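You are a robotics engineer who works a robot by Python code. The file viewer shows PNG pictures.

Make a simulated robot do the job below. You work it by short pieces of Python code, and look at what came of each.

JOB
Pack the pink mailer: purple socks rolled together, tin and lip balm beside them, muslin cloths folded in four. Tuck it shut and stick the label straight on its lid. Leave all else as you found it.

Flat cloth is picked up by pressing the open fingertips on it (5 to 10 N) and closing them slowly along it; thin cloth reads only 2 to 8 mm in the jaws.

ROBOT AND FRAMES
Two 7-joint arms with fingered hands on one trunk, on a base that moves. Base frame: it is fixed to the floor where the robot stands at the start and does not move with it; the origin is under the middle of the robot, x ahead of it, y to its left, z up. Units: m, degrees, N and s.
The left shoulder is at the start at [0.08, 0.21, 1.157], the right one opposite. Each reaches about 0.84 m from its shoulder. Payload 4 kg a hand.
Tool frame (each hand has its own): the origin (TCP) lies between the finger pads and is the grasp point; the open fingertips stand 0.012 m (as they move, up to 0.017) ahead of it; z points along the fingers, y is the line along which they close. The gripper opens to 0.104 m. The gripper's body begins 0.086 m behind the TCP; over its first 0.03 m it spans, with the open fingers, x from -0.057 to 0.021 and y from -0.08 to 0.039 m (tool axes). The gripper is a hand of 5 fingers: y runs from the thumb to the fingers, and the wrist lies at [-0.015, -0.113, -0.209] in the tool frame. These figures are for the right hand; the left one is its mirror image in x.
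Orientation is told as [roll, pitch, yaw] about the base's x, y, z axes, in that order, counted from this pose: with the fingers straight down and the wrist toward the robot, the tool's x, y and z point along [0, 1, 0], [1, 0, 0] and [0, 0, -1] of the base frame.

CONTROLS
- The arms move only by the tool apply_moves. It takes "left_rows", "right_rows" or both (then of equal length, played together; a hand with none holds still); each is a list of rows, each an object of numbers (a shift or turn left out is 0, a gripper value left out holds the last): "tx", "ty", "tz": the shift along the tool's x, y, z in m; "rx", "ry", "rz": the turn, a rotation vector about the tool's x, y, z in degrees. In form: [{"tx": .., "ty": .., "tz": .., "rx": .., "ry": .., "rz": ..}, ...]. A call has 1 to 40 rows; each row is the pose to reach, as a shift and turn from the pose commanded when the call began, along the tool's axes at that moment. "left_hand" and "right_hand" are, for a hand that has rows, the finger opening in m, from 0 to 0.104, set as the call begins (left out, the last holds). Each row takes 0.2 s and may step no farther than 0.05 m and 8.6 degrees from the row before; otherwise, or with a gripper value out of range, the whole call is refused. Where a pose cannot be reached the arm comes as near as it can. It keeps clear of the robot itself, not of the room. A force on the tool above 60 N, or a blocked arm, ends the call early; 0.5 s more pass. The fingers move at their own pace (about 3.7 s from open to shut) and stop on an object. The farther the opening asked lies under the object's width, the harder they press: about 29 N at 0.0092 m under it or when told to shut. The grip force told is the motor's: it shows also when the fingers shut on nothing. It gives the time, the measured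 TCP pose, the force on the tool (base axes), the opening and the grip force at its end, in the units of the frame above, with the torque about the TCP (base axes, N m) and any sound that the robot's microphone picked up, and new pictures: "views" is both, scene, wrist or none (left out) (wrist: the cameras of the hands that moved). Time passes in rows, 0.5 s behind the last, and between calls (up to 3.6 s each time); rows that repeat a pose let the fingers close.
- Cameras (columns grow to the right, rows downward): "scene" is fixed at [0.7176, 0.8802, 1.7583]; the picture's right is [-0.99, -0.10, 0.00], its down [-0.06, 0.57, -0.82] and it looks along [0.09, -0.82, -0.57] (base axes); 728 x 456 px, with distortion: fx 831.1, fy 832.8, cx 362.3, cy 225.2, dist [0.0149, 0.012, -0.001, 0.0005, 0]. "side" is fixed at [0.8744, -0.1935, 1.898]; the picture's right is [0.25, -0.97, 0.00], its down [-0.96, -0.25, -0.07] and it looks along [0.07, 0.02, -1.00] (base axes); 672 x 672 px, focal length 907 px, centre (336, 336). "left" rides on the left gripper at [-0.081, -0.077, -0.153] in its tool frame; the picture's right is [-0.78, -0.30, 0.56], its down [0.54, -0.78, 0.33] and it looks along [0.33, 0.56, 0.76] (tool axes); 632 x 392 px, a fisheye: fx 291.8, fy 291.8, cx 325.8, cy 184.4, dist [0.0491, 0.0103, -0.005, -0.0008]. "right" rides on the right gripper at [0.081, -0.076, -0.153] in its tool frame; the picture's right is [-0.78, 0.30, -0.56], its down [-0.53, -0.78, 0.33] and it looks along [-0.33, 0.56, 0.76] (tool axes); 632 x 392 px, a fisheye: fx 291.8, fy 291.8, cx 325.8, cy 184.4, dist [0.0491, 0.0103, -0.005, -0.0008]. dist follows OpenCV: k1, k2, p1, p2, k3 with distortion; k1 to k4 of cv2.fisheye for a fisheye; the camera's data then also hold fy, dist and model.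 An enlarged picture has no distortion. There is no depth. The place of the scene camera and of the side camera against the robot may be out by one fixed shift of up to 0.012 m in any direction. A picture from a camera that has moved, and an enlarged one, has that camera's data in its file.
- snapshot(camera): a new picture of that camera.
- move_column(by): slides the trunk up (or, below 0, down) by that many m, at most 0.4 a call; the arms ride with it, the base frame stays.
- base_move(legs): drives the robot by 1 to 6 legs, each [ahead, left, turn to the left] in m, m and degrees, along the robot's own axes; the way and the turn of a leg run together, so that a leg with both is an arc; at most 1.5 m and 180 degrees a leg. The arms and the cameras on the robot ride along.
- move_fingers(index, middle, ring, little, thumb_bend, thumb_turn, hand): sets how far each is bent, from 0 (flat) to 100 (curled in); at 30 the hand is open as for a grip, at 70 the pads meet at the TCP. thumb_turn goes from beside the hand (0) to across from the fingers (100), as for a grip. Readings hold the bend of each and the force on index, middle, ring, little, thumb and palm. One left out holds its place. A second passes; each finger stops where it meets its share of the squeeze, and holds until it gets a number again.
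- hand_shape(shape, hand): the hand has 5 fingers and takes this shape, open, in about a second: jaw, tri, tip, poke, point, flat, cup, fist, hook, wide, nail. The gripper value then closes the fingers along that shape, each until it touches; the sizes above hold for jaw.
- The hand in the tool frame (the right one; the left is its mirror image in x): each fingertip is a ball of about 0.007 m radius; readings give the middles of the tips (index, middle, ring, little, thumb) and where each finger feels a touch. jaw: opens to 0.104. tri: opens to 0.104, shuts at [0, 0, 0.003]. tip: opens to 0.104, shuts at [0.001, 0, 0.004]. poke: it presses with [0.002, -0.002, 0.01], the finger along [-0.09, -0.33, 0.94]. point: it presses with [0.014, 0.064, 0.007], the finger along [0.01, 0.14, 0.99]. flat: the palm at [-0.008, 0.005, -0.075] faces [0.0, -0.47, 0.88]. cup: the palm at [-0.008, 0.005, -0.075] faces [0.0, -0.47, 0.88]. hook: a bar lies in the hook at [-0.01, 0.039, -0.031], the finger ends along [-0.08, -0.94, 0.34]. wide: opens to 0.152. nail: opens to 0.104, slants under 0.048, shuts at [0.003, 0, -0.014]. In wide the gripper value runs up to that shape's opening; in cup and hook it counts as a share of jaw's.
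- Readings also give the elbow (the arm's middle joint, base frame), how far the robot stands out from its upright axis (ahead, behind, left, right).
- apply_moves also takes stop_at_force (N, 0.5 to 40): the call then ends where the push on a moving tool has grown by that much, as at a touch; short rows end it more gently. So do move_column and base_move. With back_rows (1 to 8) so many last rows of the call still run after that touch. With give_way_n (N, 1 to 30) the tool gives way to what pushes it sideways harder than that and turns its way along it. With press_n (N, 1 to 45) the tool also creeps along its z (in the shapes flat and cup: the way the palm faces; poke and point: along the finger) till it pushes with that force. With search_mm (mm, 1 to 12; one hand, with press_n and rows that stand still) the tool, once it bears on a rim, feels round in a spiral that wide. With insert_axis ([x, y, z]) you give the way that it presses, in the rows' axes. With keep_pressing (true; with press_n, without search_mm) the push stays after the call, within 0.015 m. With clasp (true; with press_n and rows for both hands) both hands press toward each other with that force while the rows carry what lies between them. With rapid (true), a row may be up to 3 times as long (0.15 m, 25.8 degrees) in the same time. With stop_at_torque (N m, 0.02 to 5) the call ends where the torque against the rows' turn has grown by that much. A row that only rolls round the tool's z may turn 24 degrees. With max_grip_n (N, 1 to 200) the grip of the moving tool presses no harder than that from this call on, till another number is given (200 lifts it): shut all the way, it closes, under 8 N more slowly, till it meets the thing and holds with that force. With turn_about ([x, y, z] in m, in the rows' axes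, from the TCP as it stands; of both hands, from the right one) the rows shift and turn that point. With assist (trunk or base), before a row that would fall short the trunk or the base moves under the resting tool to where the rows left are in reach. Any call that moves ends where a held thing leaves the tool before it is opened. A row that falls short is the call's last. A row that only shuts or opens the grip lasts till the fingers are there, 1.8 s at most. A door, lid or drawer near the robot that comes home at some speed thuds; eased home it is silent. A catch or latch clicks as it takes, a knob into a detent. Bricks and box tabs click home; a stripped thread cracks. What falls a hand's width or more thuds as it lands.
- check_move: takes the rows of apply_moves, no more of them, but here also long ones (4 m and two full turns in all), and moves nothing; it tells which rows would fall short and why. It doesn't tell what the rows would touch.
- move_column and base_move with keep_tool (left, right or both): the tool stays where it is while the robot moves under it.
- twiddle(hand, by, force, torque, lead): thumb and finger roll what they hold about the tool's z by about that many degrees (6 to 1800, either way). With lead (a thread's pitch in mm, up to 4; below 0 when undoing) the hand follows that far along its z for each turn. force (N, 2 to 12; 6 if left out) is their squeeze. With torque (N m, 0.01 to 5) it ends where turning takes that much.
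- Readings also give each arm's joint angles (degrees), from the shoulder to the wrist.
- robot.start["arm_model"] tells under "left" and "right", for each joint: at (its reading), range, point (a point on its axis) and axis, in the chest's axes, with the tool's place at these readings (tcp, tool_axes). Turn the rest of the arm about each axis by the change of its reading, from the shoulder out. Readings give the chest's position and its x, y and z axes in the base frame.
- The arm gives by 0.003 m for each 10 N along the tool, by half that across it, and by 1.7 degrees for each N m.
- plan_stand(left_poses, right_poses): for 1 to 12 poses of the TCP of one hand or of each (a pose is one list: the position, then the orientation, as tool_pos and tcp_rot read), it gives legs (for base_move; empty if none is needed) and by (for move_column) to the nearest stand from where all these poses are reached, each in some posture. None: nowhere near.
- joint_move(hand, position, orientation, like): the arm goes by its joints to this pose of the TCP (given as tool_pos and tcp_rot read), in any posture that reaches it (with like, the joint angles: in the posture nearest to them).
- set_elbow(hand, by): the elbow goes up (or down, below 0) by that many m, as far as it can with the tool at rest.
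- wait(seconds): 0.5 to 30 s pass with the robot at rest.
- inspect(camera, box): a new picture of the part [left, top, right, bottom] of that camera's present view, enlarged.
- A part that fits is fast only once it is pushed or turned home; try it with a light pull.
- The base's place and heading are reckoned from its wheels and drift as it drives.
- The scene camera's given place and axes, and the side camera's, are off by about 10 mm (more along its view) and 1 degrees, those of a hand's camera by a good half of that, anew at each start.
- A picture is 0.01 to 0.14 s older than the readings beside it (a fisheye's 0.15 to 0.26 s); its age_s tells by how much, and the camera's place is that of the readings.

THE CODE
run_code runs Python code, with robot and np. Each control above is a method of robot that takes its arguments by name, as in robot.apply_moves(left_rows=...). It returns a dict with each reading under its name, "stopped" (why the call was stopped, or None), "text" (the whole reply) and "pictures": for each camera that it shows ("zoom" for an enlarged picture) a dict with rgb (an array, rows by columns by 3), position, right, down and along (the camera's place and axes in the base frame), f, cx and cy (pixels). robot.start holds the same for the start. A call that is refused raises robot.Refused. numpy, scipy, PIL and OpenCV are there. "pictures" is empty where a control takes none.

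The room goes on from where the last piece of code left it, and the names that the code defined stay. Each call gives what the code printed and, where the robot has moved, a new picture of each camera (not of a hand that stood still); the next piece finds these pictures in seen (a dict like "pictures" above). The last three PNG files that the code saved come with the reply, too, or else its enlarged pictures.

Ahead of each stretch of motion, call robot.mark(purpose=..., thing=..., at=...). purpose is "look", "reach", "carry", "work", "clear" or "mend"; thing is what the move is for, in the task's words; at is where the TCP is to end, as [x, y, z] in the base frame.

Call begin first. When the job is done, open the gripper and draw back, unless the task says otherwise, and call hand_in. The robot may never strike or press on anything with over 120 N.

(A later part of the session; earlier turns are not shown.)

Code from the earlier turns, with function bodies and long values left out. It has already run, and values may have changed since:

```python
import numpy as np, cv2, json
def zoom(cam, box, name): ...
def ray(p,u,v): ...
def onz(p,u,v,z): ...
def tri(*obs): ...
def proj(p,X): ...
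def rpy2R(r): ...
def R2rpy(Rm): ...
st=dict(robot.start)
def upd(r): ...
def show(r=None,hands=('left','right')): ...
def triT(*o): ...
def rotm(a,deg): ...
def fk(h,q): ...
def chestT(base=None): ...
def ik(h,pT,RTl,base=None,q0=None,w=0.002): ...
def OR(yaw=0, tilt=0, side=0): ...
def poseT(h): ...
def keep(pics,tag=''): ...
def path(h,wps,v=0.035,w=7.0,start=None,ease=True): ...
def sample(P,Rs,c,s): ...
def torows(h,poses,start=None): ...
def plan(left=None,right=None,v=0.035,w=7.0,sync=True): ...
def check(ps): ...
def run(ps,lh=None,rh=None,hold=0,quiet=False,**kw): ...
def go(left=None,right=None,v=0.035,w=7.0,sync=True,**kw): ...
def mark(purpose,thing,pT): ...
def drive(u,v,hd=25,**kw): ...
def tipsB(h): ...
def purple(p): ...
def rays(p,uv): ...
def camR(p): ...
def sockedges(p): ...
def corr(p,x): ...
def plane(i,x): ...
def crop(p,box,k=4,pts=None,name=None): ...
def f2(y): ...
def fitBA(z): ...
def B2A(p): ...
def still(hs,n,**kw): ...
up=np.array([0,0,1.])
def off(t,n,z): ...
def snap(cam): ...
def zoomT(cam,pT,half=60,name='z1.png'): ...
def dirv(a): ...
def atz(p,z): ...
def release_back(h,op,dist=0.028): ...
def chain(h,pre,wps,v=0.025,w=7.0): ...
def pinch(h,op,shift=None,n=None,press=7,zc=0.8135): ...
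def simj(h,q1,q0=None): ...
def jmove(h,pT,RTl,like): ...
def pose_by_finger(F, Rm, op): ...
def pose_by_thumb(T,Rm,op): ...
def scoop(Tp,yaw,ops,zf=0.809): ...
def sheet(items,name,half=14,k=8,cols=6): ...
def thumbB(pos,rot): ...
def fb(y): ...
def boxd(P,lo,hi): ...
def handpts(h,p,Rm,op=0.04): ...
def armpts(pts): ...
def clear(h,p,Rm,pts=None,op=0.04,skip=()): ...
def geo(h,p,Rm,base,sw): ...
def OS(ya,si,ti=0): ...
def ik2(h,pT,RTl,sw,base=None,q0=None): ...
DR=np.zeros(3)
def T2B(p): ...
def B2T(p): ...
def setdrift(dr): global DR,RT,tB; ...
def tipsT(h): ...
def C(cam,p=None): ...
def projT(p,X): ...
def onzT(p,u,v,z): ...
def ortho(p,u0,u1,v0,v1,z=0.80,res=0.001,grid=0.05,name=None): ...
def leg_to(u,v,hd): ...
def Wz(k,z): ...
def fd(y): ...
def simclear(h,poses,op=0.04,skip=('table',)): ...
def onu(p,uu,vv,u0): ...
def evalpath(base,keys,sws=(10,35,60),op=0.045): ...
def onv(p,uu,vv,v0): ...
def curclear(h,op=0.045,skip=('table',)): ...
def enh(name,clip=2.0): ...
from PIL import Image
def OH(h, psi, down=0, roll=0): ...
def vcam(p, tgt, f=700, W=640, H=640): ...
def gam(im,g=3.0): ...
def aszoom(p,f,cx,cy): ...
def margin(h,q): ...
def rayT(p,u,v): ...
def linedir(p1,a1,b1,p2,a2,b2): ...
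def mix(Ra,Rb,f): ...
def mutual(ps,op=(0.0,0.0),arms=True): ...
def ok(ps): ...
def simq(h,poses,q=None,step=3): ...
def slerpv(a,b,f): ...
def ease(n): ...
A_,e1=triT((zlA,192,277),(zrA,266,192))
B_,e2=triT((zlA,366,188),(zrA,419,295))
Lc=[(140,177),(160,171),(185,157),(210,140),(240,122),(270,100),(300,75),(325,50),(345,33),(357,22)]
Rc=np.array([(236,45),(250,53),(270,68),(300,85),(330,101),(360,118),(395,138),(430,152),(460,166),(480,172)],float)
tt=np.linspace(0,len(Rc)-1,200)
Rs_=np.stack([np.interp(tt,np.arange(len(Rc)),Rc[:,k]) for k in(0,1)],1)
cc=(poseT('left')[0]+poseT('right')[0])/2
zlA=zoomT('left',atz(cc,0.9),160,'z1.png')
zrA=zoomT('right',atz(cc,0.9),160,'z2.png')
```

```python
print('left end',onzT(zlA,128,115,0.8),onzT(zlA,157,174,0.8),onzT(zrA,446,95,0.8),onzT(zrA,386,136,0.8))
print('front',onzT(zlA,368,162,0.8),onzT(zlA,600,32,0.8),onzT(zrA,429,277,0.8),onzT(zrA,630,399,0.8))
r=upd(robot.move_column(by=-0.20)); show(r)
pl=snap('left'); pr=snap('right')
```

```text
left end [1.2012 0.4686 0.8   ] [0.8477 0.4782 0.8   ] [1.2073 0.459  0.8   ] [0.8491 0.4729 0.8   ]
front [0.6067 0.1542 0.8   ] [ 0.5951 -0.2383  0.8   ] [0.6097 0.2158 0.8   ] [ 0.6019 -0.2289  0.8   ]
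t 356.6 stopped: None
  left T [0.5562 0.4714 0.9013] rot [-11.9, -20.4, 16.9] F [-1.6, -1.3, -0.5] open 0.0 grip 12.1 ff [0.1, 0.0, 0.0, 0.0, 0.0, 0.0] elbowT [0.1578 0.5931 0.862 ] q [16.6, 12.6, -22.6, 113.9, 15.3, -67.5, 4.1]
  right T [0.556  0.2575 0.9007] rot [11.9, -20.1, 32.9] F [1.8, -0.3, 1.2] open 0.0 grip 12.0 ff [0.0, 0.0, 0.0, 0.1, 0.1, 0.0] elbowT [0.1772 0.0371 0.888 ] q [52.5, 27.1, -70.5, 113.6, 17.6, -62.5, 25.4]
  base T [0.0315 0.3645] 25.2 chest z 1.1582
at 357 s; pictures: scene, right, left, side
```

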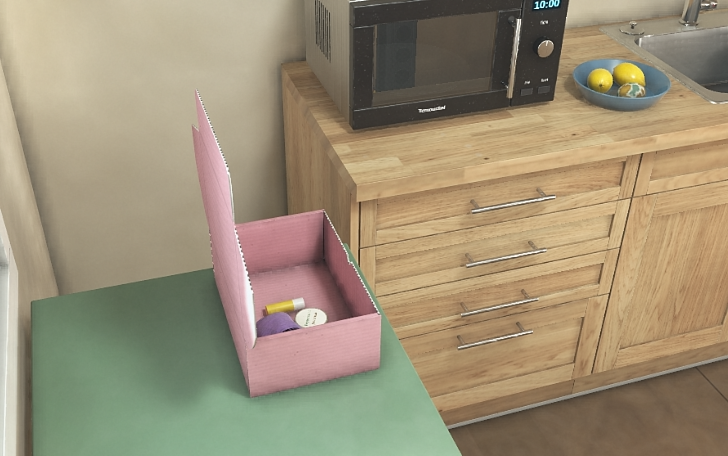

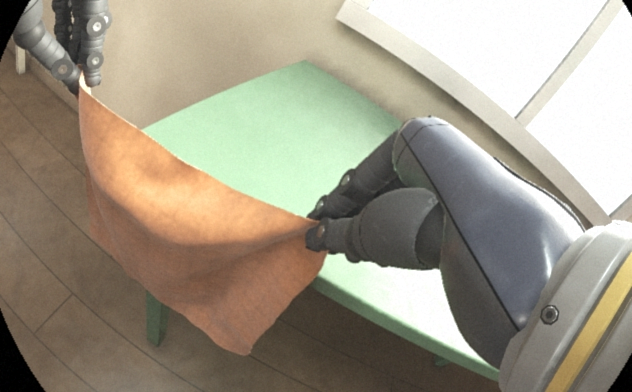

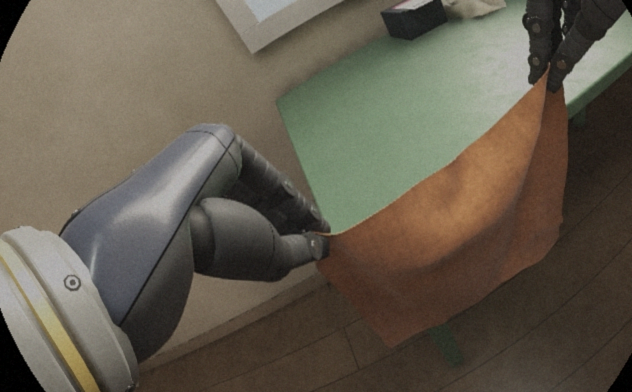

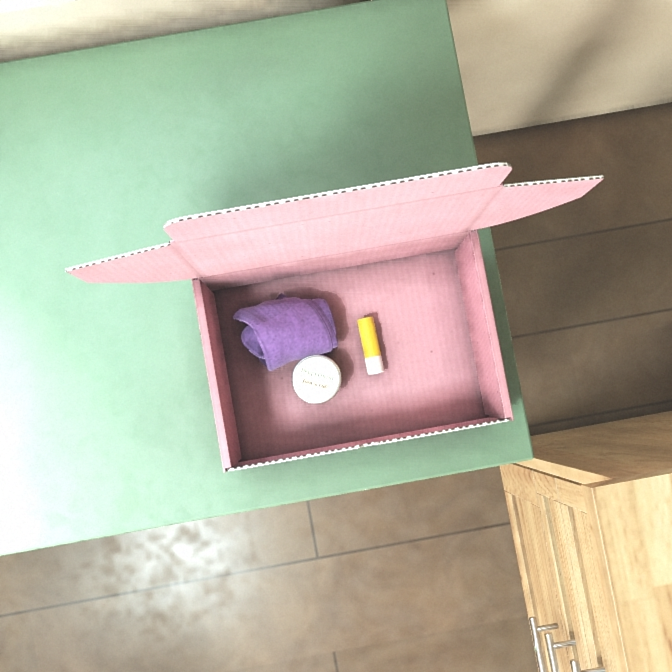

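```python
def pair(u,z,ti,vl=0.489,D=0.232,toe=12,yaw=5,rot=-1.2):
    Q=rotm([0,0,1],rot); c=np.array([u,vl-D/2,z])+np.array([0,np.tan(np.radians(rot))*(u-0.61),0]); d=Q@np.array([0,D/2,0])
    return (c+d,Q@OR(-yaw,ti,-toe)),(c-d,Q@OR(yaw,ti,toe))
def two(wps,v=0.02,w=6): return plan(left=[a for a,b in wps],right=[b for a,b in wps],v=v,w=w)
ps=two([pair(0.61,0.875,18),pair(0.68,0.855,15),pair(0.795,0.855,15)],v=0.018)
far=two([pair(0.61,0.875,18),pair(0.68,0.855,15),pair(0.835,0.855,18)],v=0.018)
print(ok(far),min(mutual(ps)))
if ok(ps):
    mark('work','orange muslin cloth',np.array([0.795,0.37,0.855]))
    r=run(ps)
    pl=snap('left'); pr=snap('right')
    zlA=zoomT('left',np.array([0.68,0.37,0.8]),150,'z1.png')
    zrA=zoomT('right',np.array([0.68,0.37,0.8]),150,'z2.png')
```

```text
True (0.101, 14, 14)
t 360.6 stopped: None
  left T [0.7976 0.4848 0.8541] rot [-12.2, -15.0, 19.3] F [-1.9, -2.4, -0.2] open 0.0 grip 12.0 ff [0.1, 0.0, 0.0, 0.0, 0.0, 0.0] elbowT [0.346  0.6008 0.969 ] q [5.8, 54.4, -18.2, 43.7, 27.5, -44.3, -1.1]
  right T [0.7931 0.254  0.855 ] rot [12.1, -15.2, 29.1] F [0.0, -0.6, -0.4] open 0.0 grip 12.1 ff [0.0, 0.0, 0.1, 0.1, 0.0, 0.0] elbowT [0.355  0.0674 1.002 ] q [15.5, 60.7, -54.8, 45.9, 39.9, -37.8, 21.5]
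  base T [0.0315 0.3645] 25.2 chest z 1.1587
    ["left joints allow a turn about the tool's z of: [40.0, -70.0]", "right joints allow a turn about the tool's z of: [70.0, -10.0]"]
at 362 s; pictures: scene, right, left, side, z1.png, z2.png
```

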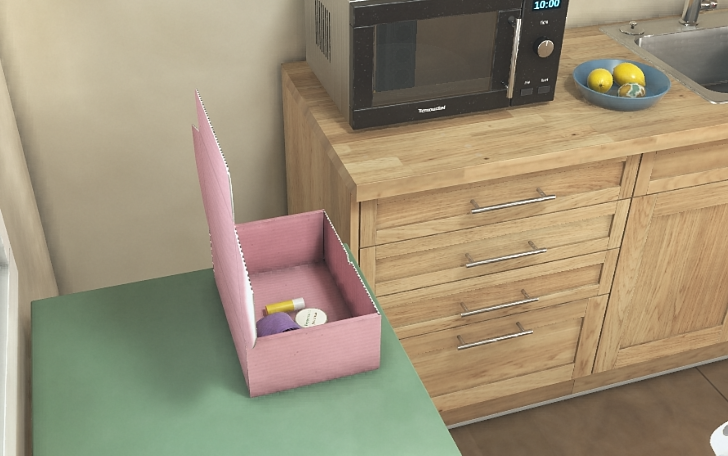

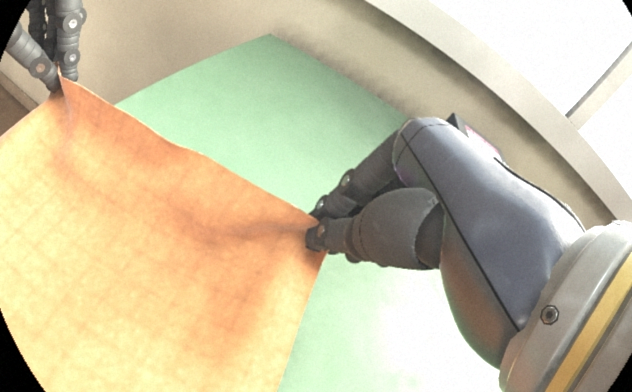

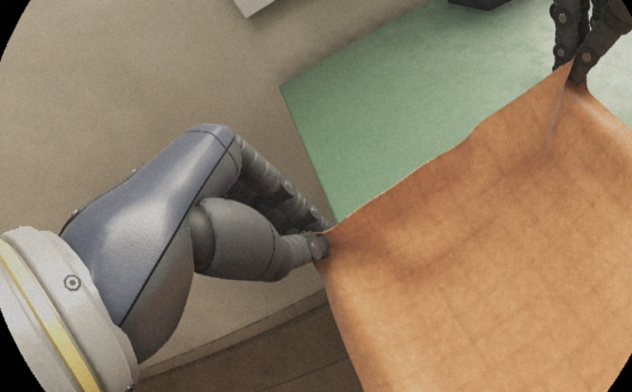

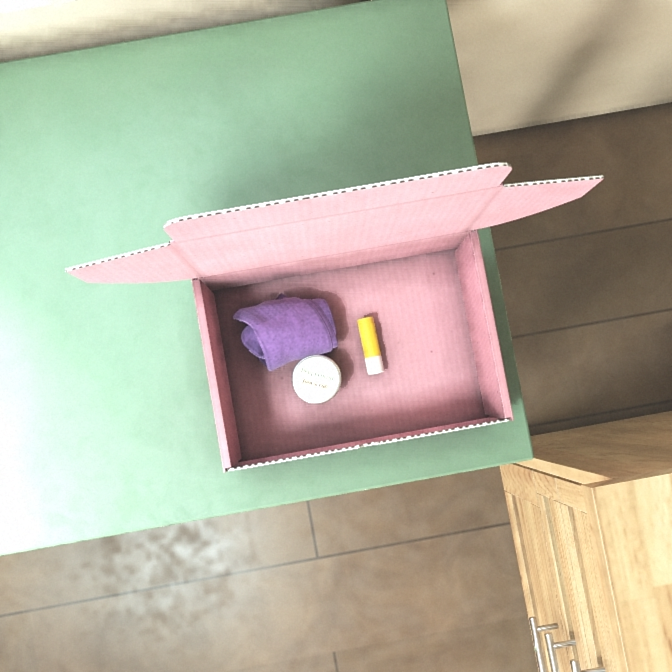

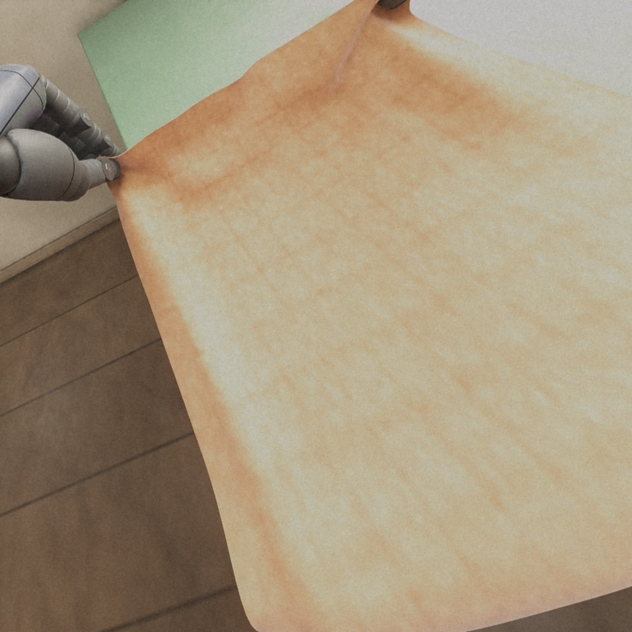

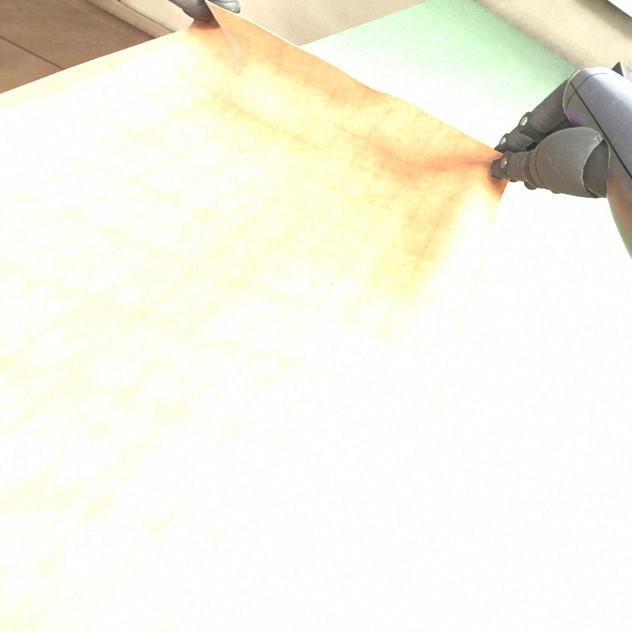

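```python
zlA=C('left',zoom('left',[300,60,632,392],'z1.png'))
zl2=C('left',zoom('left',[400,160,632,392],'z2.png'))
a=ortho(zlA,0.5,0.9,0.15,0.6,z=0.801,res=0.0007,grid=0.05); b=ortho(zl2,0.5,0.9,0.15,0.6,z=0.801,res=0.0007,grid=0.05)
Image.fromarray(np.hstack([a,b])).save('o.png')
print(B2T(zlA['position']))
```

```text
[0.6723 0.4458 0.9928]
at 362 s; pictures: z1.png, z2.png, o.png
```

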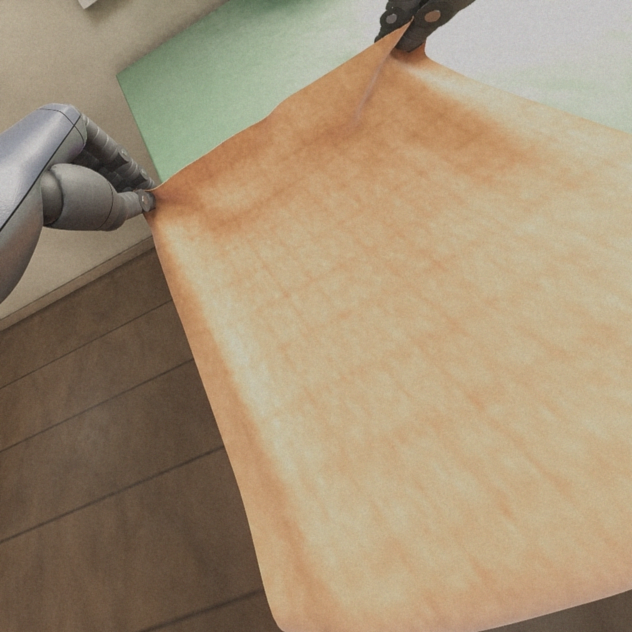

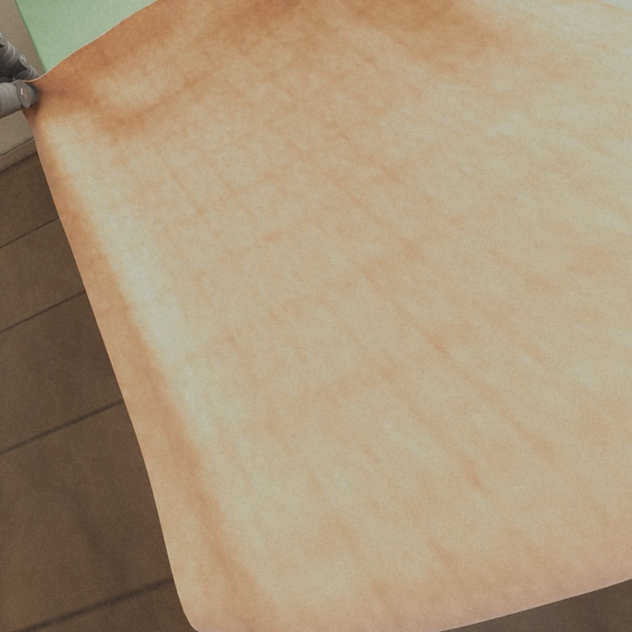

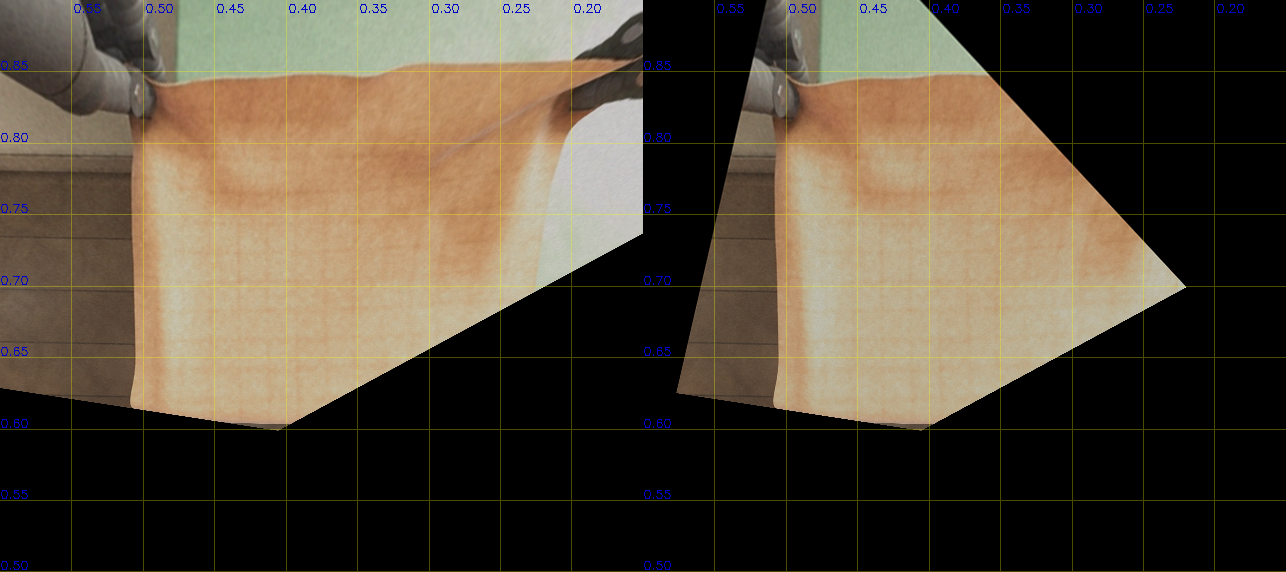

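```python
ps=two([pair(0.829,0.855,18),pair(0.79,0.885,20),pair(0.73,0.902,26),pair(0.665,0.885,35)],v=0.016)
# keep the far turning point exactly
ps1=two([pair(0.829,0.855,18)],v=0.012)
n0=len(ps1['left'])
def chain2(pre,wps,v=0.018,w=6):
    out={}
    P={h:path(h,[x[i] for x in wps],v,w,start=pre[h][-1]) for i,h in enumerate(('left','right'))}
    c=np.r_[0,np.cumsum(np.maximum(np.diff(P['left'][2]),np.diff(P['right'][2])))]; n=int(np.ceil(c[-1]))+1
    for h in P: out[h]=list(pre[h])+[sample(P[h][0],P[h][1],c,f*c[-1]) for f in ease(n)]
    return out
ps1={h:x+[x[-1]] for h,x in ps1.items()}
ps=chain2(ps1,[pair(0.79,0.885,20),pair(0.73,0.902,26),pair(0.665,0.885,35)])
full=chain2(ps,[pair(0.61,0.825,50)])
print(len(ps['left']),ok(full),min(mutual(full)))
if ok(ps):
    r=run(ps)
    pl=snap('left'); pr=snap('right')
    zlA=zoomT('left',np.array([0.62,0.37,0.8]),130,'z1.png')
    zrA=zoomT('right',np.array([0.62,0.37,0.8]),130,'z2.png')
```

```text
15 True (0.103, 14, 14)
t 365.3 stopped: None
  left T [0.6664 0.4879 0.8853] rot [-11.8, -34.8, 18.7] F [-2.9, 0.2, -0.5] open 0.0 grip 12.2 ff [0.0, 0.0, 0.0, 0.1, 0.0, 0.1] elbowT [0.1894 0.6015 0.868 ] q [16.3, 18.9, -21.1, 91.9, 22.6, -38.1, -5.1]
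  right T [0.6614 0.2555 0.8854] rot [11.6, -34.8, 29.1] F [-0.4, 0.5, 2.0] open 0.0 grip 12.1 ff [0.1, 0.0, 0.0, 0.0, 0.0, 0.0] elbowT [0.2042 0.052  0.89  ] q [40.3, 28.4, -62.3, 93.2, 4.8, -35.2, 31.3]
  base T [0.0315 0.3645] 25.2 chest z 1.1578
    ["left joints allow a turn about the tool's z of: [190.0, -200.0]", "right joints allow a turn about the tool's z of: [200.0, -330.0]"]
at 366 s; pictures: scene, right, left, side, z1.png, z2.png
```

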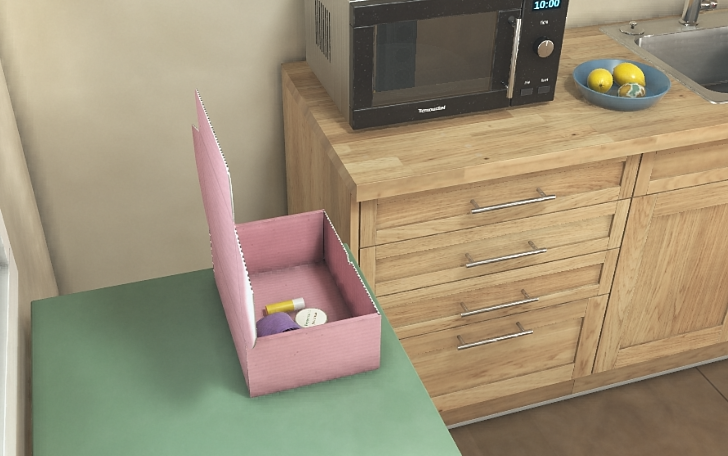

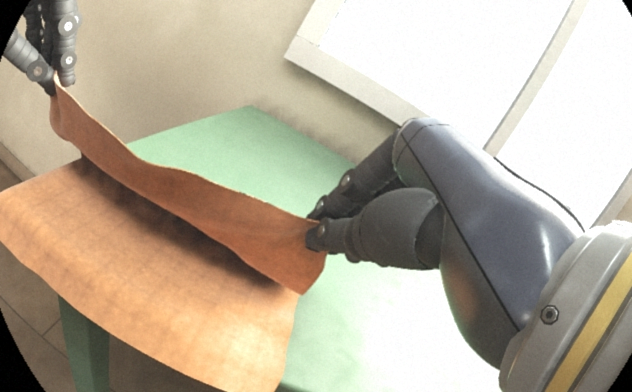

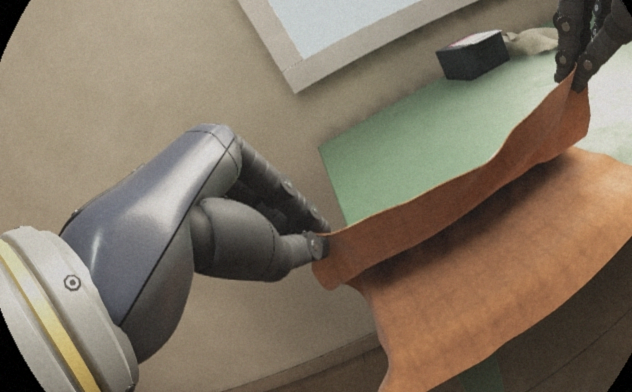

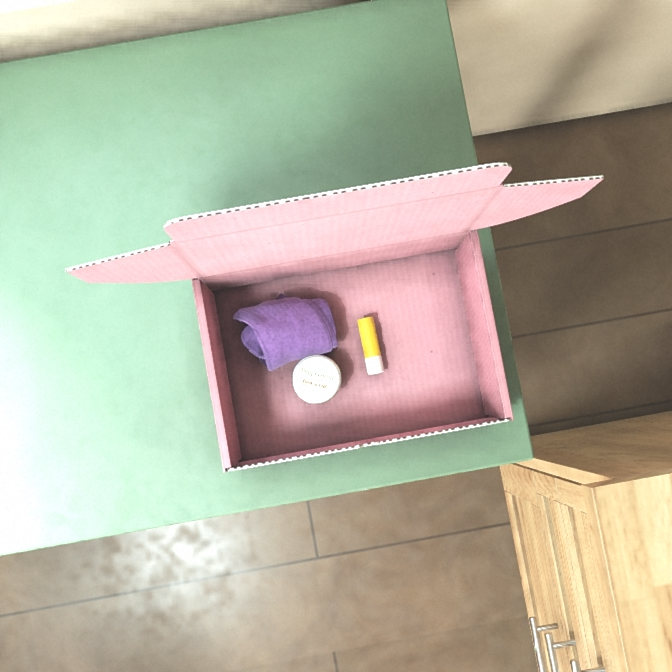

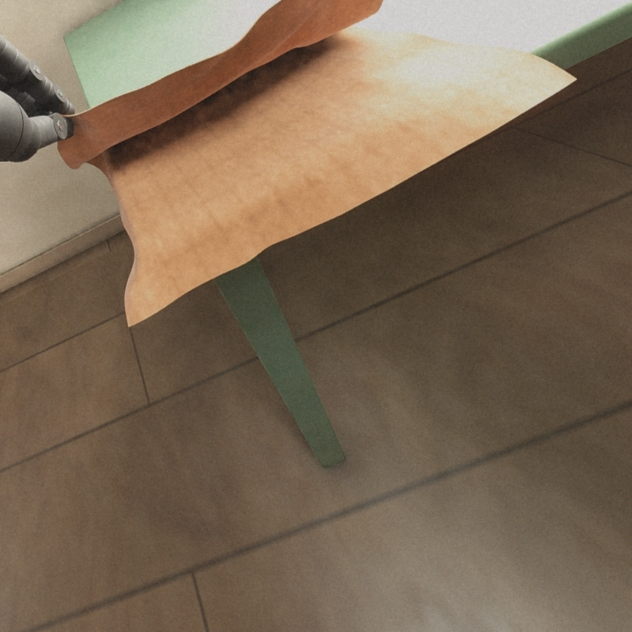

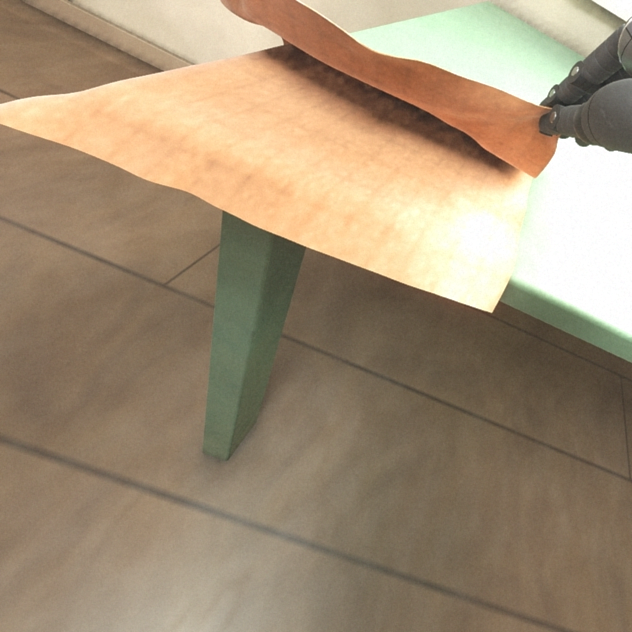

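```python
zr3=C('right',zoom('right',[0,100,292,392],'z2.png'))
B_,e2=triT((zlA,577,80),(zrA,492,313)); print('right near',B_,e2)
A_,e1=triT((zlA,130,326),(zrA,-6,124)); print('left near',A_,e1)
print('table edge',onzT(zlA,535,52,0.8),onzT(zrA,512,278,0.8))
print('right side edge',onzT(zrA,528,195,0.801),onzT(zrA,517,255,0.801))
print('left side edge',onzT(zlA,118,205,0.795),onzT(zlA,133,260,0.795),onzT(zrA,160,73,0.8),onzT(zrA,260,48,0.8))
# held corner tips in the tool frames
zl2=zoomT('left',poseT('right')[0],35,'z1.png'); zr2=zoomT('right',poseT('left')[0],35,'z3.png')
```

```text
right near [0.5932 0.2341 0.7903] [0.0006, 0.0006]
left near [0.5977 0.5142 0.7625] [0.001, 0.001]
table edge [0.6098 0.2289 0.8   ] [0.6088 0.2298 0.8   ]
right side edge [0.675 0.232 0.801] [0.623  0.2301 0.801 ]
left side edge [0.6555 0.488  0.795 ] [0.6136 0.4912 0.795 ] [0.6326 0.4816 0.8   ] [0.6883 0.4836 0.8   ]
at 366 s; pictures: z2.png, z1.png, z3.png
```

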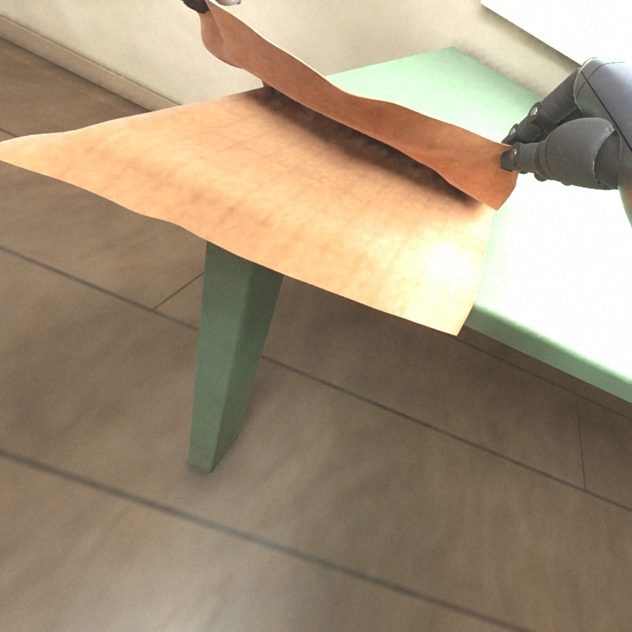

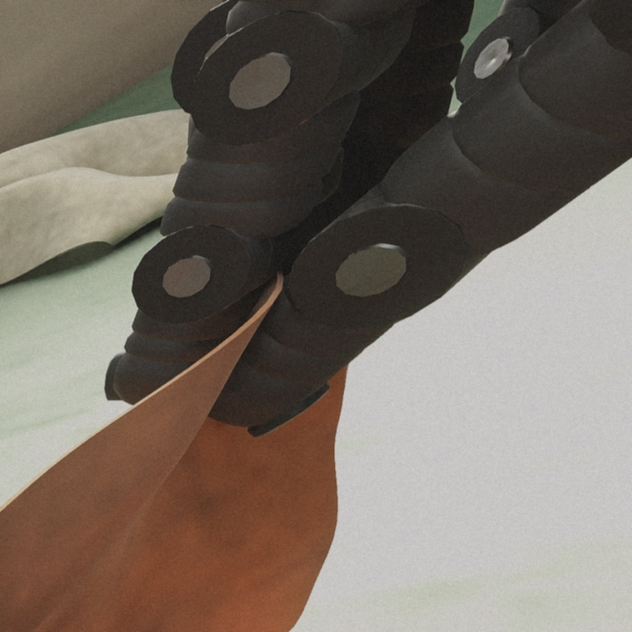

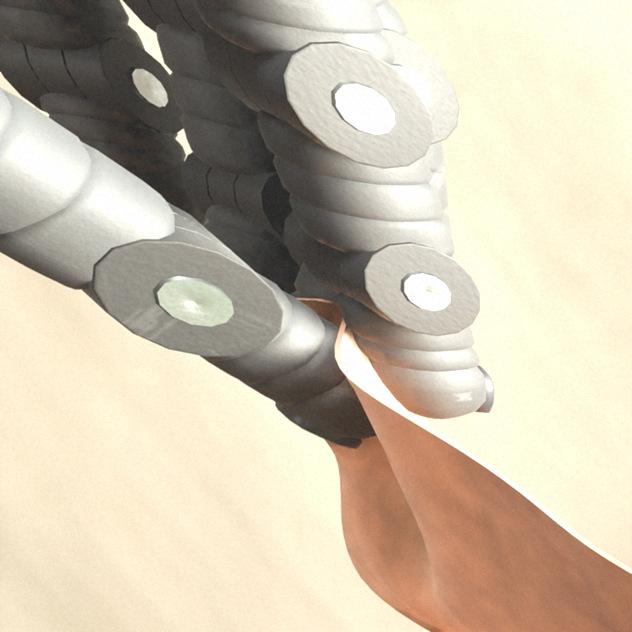

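```python
Lf=(np.array([0.598,0.490,0.820]),OR(-5,52,-12)); Rf=(np.array([0.611,0.2545,0.825]),OR(5,52,12))
ps=two([((np.array([0.625,0.489,0.85]),OR(-5,45,-12)),(np.array([0.63,0.255,0.85]),OR(5,45,12))),(Lf,Rf)],v=0.012,w=4)
if ok(ps):
    r=run(ps)
    zlA=zoomT('left',np.array([0.62,0.37,0.8]),150,'z1.png')
    zrA=zoomT('right',np.array([0.62,0.37,0.8]),150,'z2.png')
```

```text
t 368.0 stopped: None
  left T [0.5987 0.4905 0.8197] rot [-12.1, -52.1, 20.1] F [-3.3, -0.7, -0.1] open 0.0 grip 12.5 ff [0.0, 0.1, 0.0, 0.0, 0.0, 0.0] elbowT [0.0745 0.5615 0.86  ] q [26.8, -4.5, -25.2, 89.2, 103.8, -16.6, -99.1]
  right T [0.6123 0.2552 0.8247] rot [12.2, -52.1, 29.8] F [0.9, 0.1, 2.3] open 0.0 grip 11.6 ff [0.1, 0.0, 0.1, 0.1, 0.1, 0.0] elbowT [0.0974 0.1022 0.862 ] q [86.1, 8.7, -100.9, 87.4, 4.0, 4.0, 12.0]
  base T [0.0315 0.3645] 25.2 chest z 1.1578
    ["left joints allow a turn about the tool's z of: [310.0, -120.0]", "right joints allow a turn about the tool's z of: [0.0, -300.0]"]
at 369 s; pictures: scene, right, left, side, z1.png, z2.png
```

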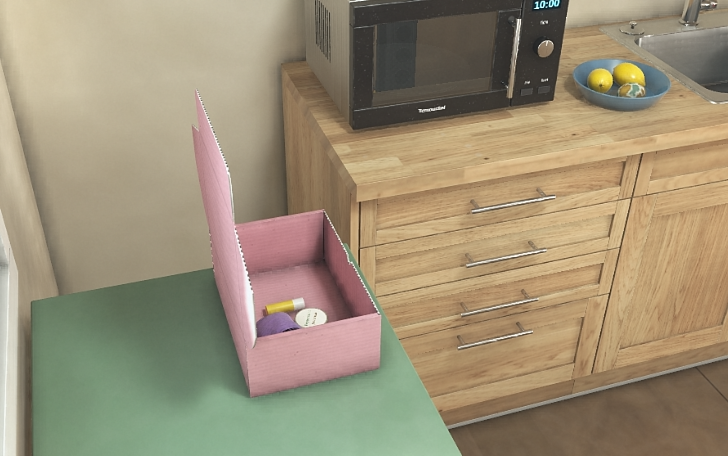

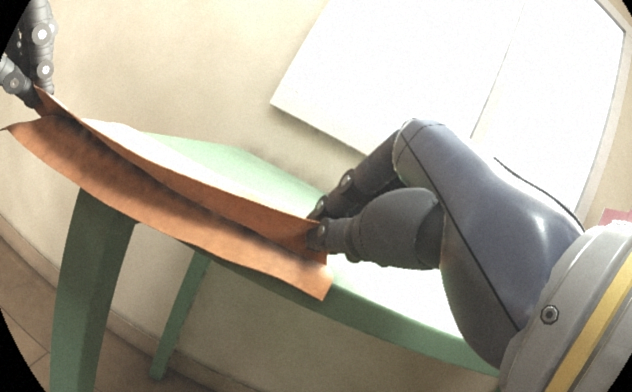

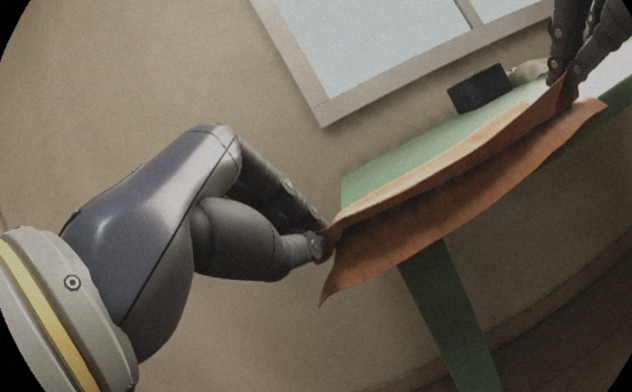

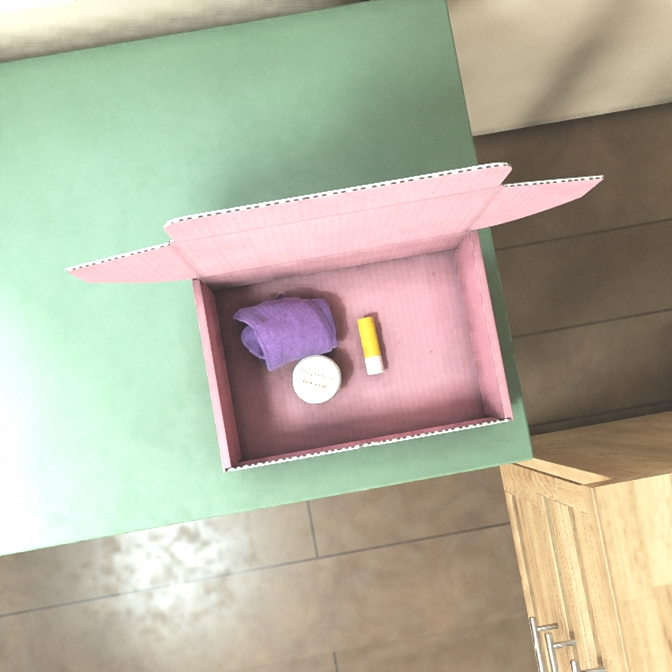

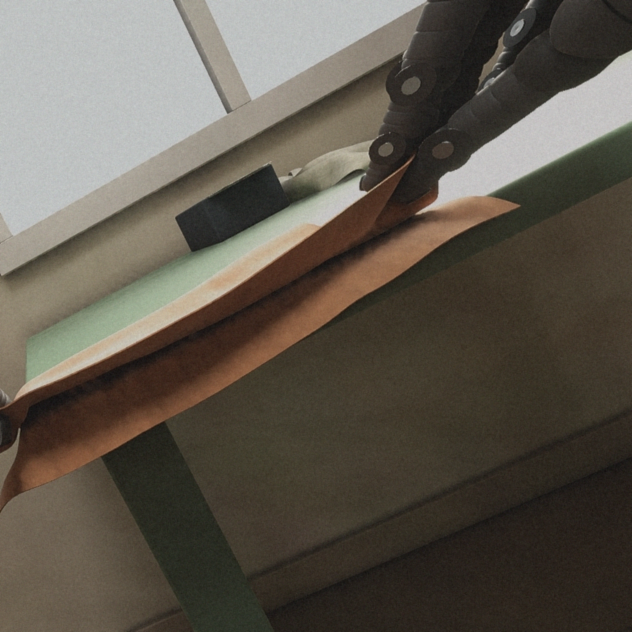

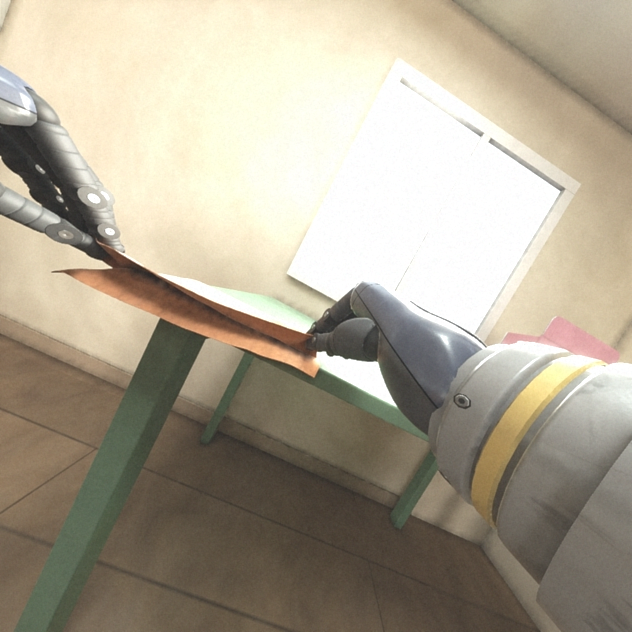

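```python
pl=snap('left'); pr=snap('right')
print(triT((zlA,521,206),(zrA,316,376))); print(triT((pl,320,306),(zrA,52,271)))
pre={}
for h in('left','right'):
    p,Rm=poseT(h); z=Rm[:,2]
    pre[h]=[(p,Rm),(p+up*0.001,Rm),(p+up*0.002-dirv(0)*0.004,Rm),(p+up*0.003-dirv(0)*0.014,Rm),(p+up*0.005-dirv(0)*0.028,Rm)]
ps=chain2(pre,[((np.array([0.565,0.495,0.87]),OR(-8,38,-12)),(np.array([0.572,0.25,0.87]),OR(8,38,12))),((np.array([0.60,0.495,0.93]),OR(-8,22,-12)),(np.array([0.60,0.25,0.93]),OR(8,22,12)))],v=0.022)
print(ok(ps),simq('left',ps['left'])[-1],simq('right',ps['right'])[-1])
```

```text
(array([0.5973, 0.2333, 0.7935]), [0.0009, 0.0009])
(array([0.5875, 0.5088, 0.7774]), [0.0003, 0.0003])
right hand would fall short: row 10, 11, 12 (row 10: the arm would meet the robot's body; short by 0.005 m and 1.0 degrees; another posture of the arm reaches the last pose; with assist the robot looks for a place from which the rows are in reach)
False [24, 24, -29, 107, 22, -68, 6] [53, 56, -83, 106, 27, -52, 48]
at 369 s; pictures: scene, side
```

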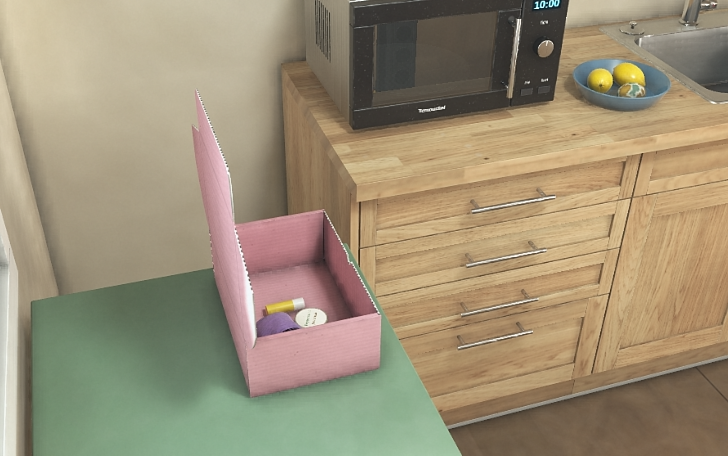

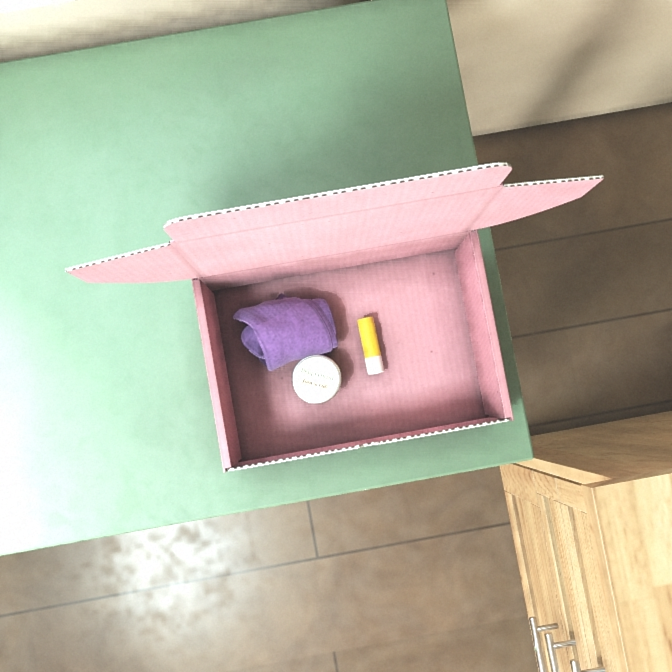

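```python
good=None
for mid,end in [((0.575,0.87,42),(0.62,0.93,25)),((0.58,0.865,38),(0.63,0.92,20)),((0.575,0.86,30),(0.62,0.92,15)),((0.58,0.87,48),(0.64,0.93,35))]:
    W_=[((np.array([a-0.005,0.495,b]),OR(-8,c_,-12)),(np.array([a,0.25,b]),OR(8,c_,12))) for a,b,c_ in (mid,end)]
    ps=chain2(pre,W_,v=0.022)
    if ok(ps): good=ps; print(mid,end); break
if good:
    mark('clear','orange muslin cloth',ps['right'][-1][0])
    r=run(good,lh=0.022,rh=0.022)
    pl=snap('left'); pr=snap('right')
    zlA=zoomT('left',np.array([0.66,0.37,0.8]),130,'z1.png')
    zrA=zoomT('right',np.array([0.66,0.37,0.8]),130,'z2.png')
```

```text
right hand would fall short: row 11, 12 (row 11: the arm would meet the robot's body; short by 0.014 m and 3.0 degrees; another posture of the arm reaches the last pose; with assist the robot looks for a place from which the rows are in reach)
right hand would fall short: row 10, 11, 12 (row 10: the arm would meet the robot's body; short by 0.005 m and 1.0 degrees; another posture of the arm reaches the last pose; with assist the robot looks for a place from which the rows are in reach)
right hand would fall short: row 12, 13, 14 (row 12: joint 3, 5 at its end (1 is at the shoulder); short by 0.02 m and 4.0 degrees; another posture of the arm reaches the last pose; with assist the robot looks for a place from which the rows are in reach)
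(0.58, 0.87, 48) (0.64, 0.93, 35)
t 373.9 stopped: None
  left T [0.6351 0.4955 0.9304] rot [-11.9, -34.9, 17.2] F [-2.0, -0.5, -1.1] open 0.0244 grip 0.1 ff [0.0, 0.0, 0.0, 0.0, 0.0, 0.0] elbowT [0.1834 0.6076 0.868 ] q [21.0, 18.3, -23.1, 102.7, 24.4, -48.1, -4.7]
  right T [0.6394 0.2496 0.9294] rot [12.2, -34.7, 33.2] F [1.0, -0.2, 0.9] open 0.0238 grip 0.1 ff [0.1, 0.0, 0.0, 0.0, 0.0, 0.0] elbowT [ 0.3236 -0.0582  1.201 ] q [41.6, 96.0, -124.0, 101.2, 163.7, 39.1, -45.7]
  base T [0.0315 0.3645] 25.2 chest z 1.1583
    ["left joints allow a turn about the tool's z of: [200.0, -220.0]", "right joints allow a turn about the tool's z of: [0.0, -200.0]"]
at 374 s; pictures: scene, right, left, side, z1.png, z2.png
```

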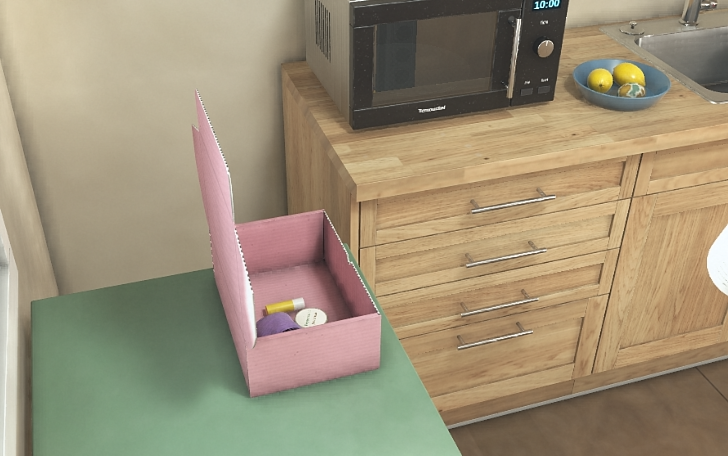

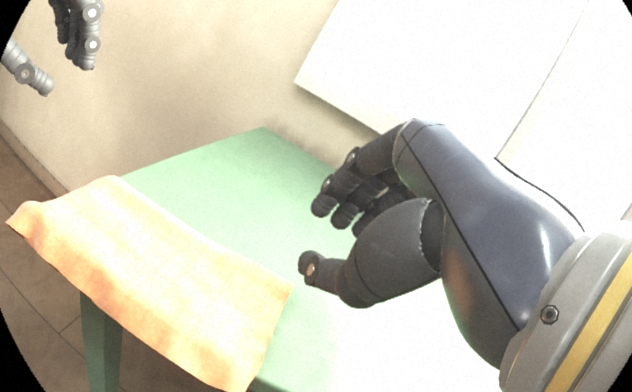

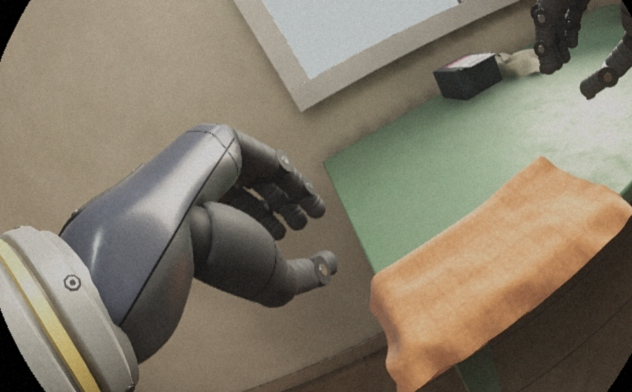

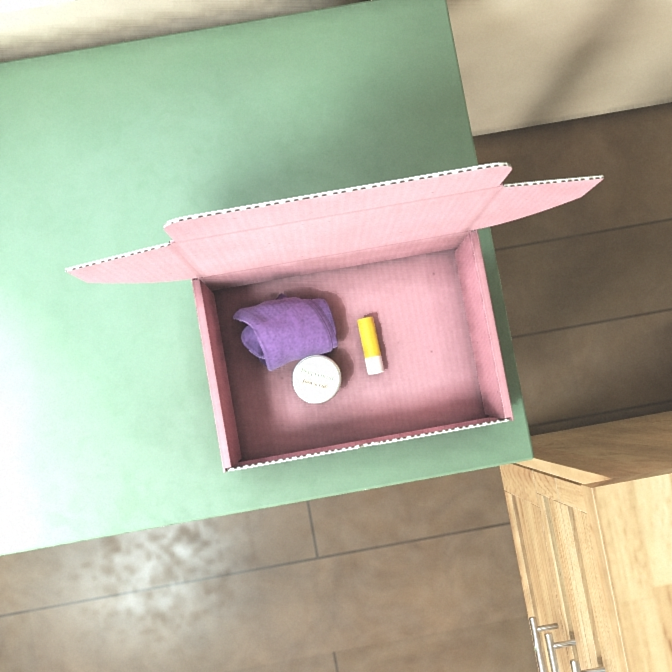

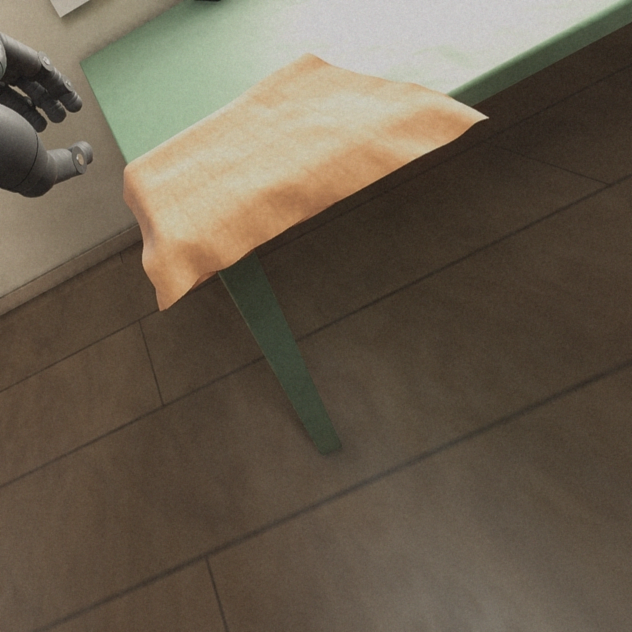

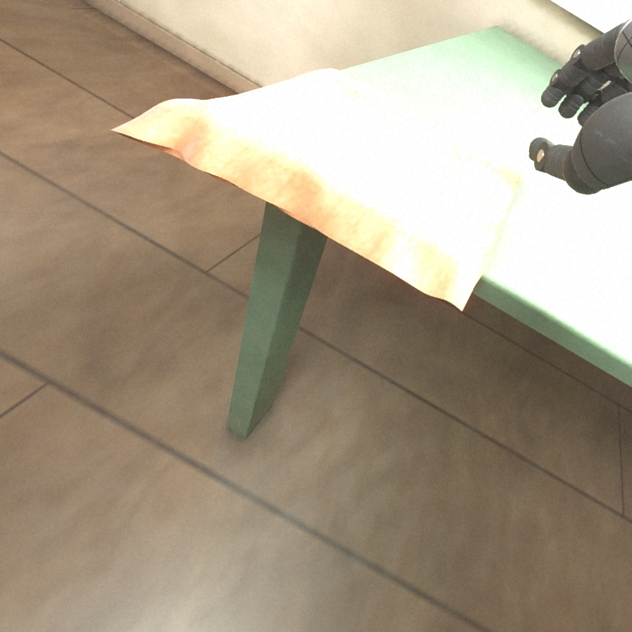

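```python
print('near right',triT((zlA,489,118),(zrA,462,311))); print('near left',triT((zlA,164,310),(zrA,111,130)))
print('far right',triT((zlA,307,53),(zrA,520,177))); print('far left',onzT(zlA,128,162,0.808),onzT(zrA,333,69,0.808))
def legs_via(pts):
    b=list(st['robot x, y, heading']); out=[]
    for u,v,hd in pts:
        tgt=T2B([u,v,0])[:2]; d=tgt-np.array(b[:2]); dth=(hd+DR[2]-b[2]+180)%360-180
        a=np.radians(b[2]+dth/2); c,s_=np.cos(a),np.sin(a); k=np.sinc(np.radians(dth/2)/np.pi)
        out.append([float((c*d[0]+s_*d[1])/k),float((-s_*d[0]+c*d[1])/k),float(dth)]); b=[tgt[0],tgt[1],b[2]+dth]
    return out
lg=legs_via([(0.29,0.74,25-45),(0.66,0.995,25-91)]); print(lg)
mark('reach','orange muslin cloth',np.array([0.655,0.50,0.80]))
r=upd(robot.base_move(legs=lg)); show(r)
pl=snap('left'); pr=snap('right')
```

```text
near right (array([0.589 , 0.2333, 0.7897]), [0.0007, 0.0007])
near left (array([0.5894, 0.509 , 0.7776]), [0.0019, 0.0019])
far right (array([0.7186, 0.2326, 0.8087]), [0.0027, 0.0027])
far left [0.7152 0.4787 0.808 ] [0.717  0.4755 0.808 ]
[[0.09771137539149463, 0.45746917213182436, -45.03312864763362], [-0.1005050527026238, 0.4505870400275502, -46.0]]
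t 379.5 stopped: None
  left T [0.8056 0.397  0.9299] rot [-11.8, -34.9, -72.1] F [-1.1, 3.4, -1.2] open 0.0244 grip 0.0 ff [0.1, 0.0, 0.1, 0.0, 0.0, 0.1] elbowT [0.9116 0.8499 0.868 ] q [21.0, 18.2, -23.1, 102.7, 24.4, -47.9, -4.8]
  right T [0.5602 0.3903 0.9299] rot [12.2, -34.7, -56.1] F [0.0, -1.0, 1.3] open 0.0238 grip 0.1 ff [0.0, 0.1, 0.1, 0.0, 0.0, 0.0] elbowT [0.2487 0.7018 1.201 ] q [41.6, 96.1, -123.9, 101.3, 164.0, 39.1, -45.9]
  base T [0.6643 0.997 ] -64.4 chest z 1.1583
at 380 s; pictures: scene, right, left, side
```

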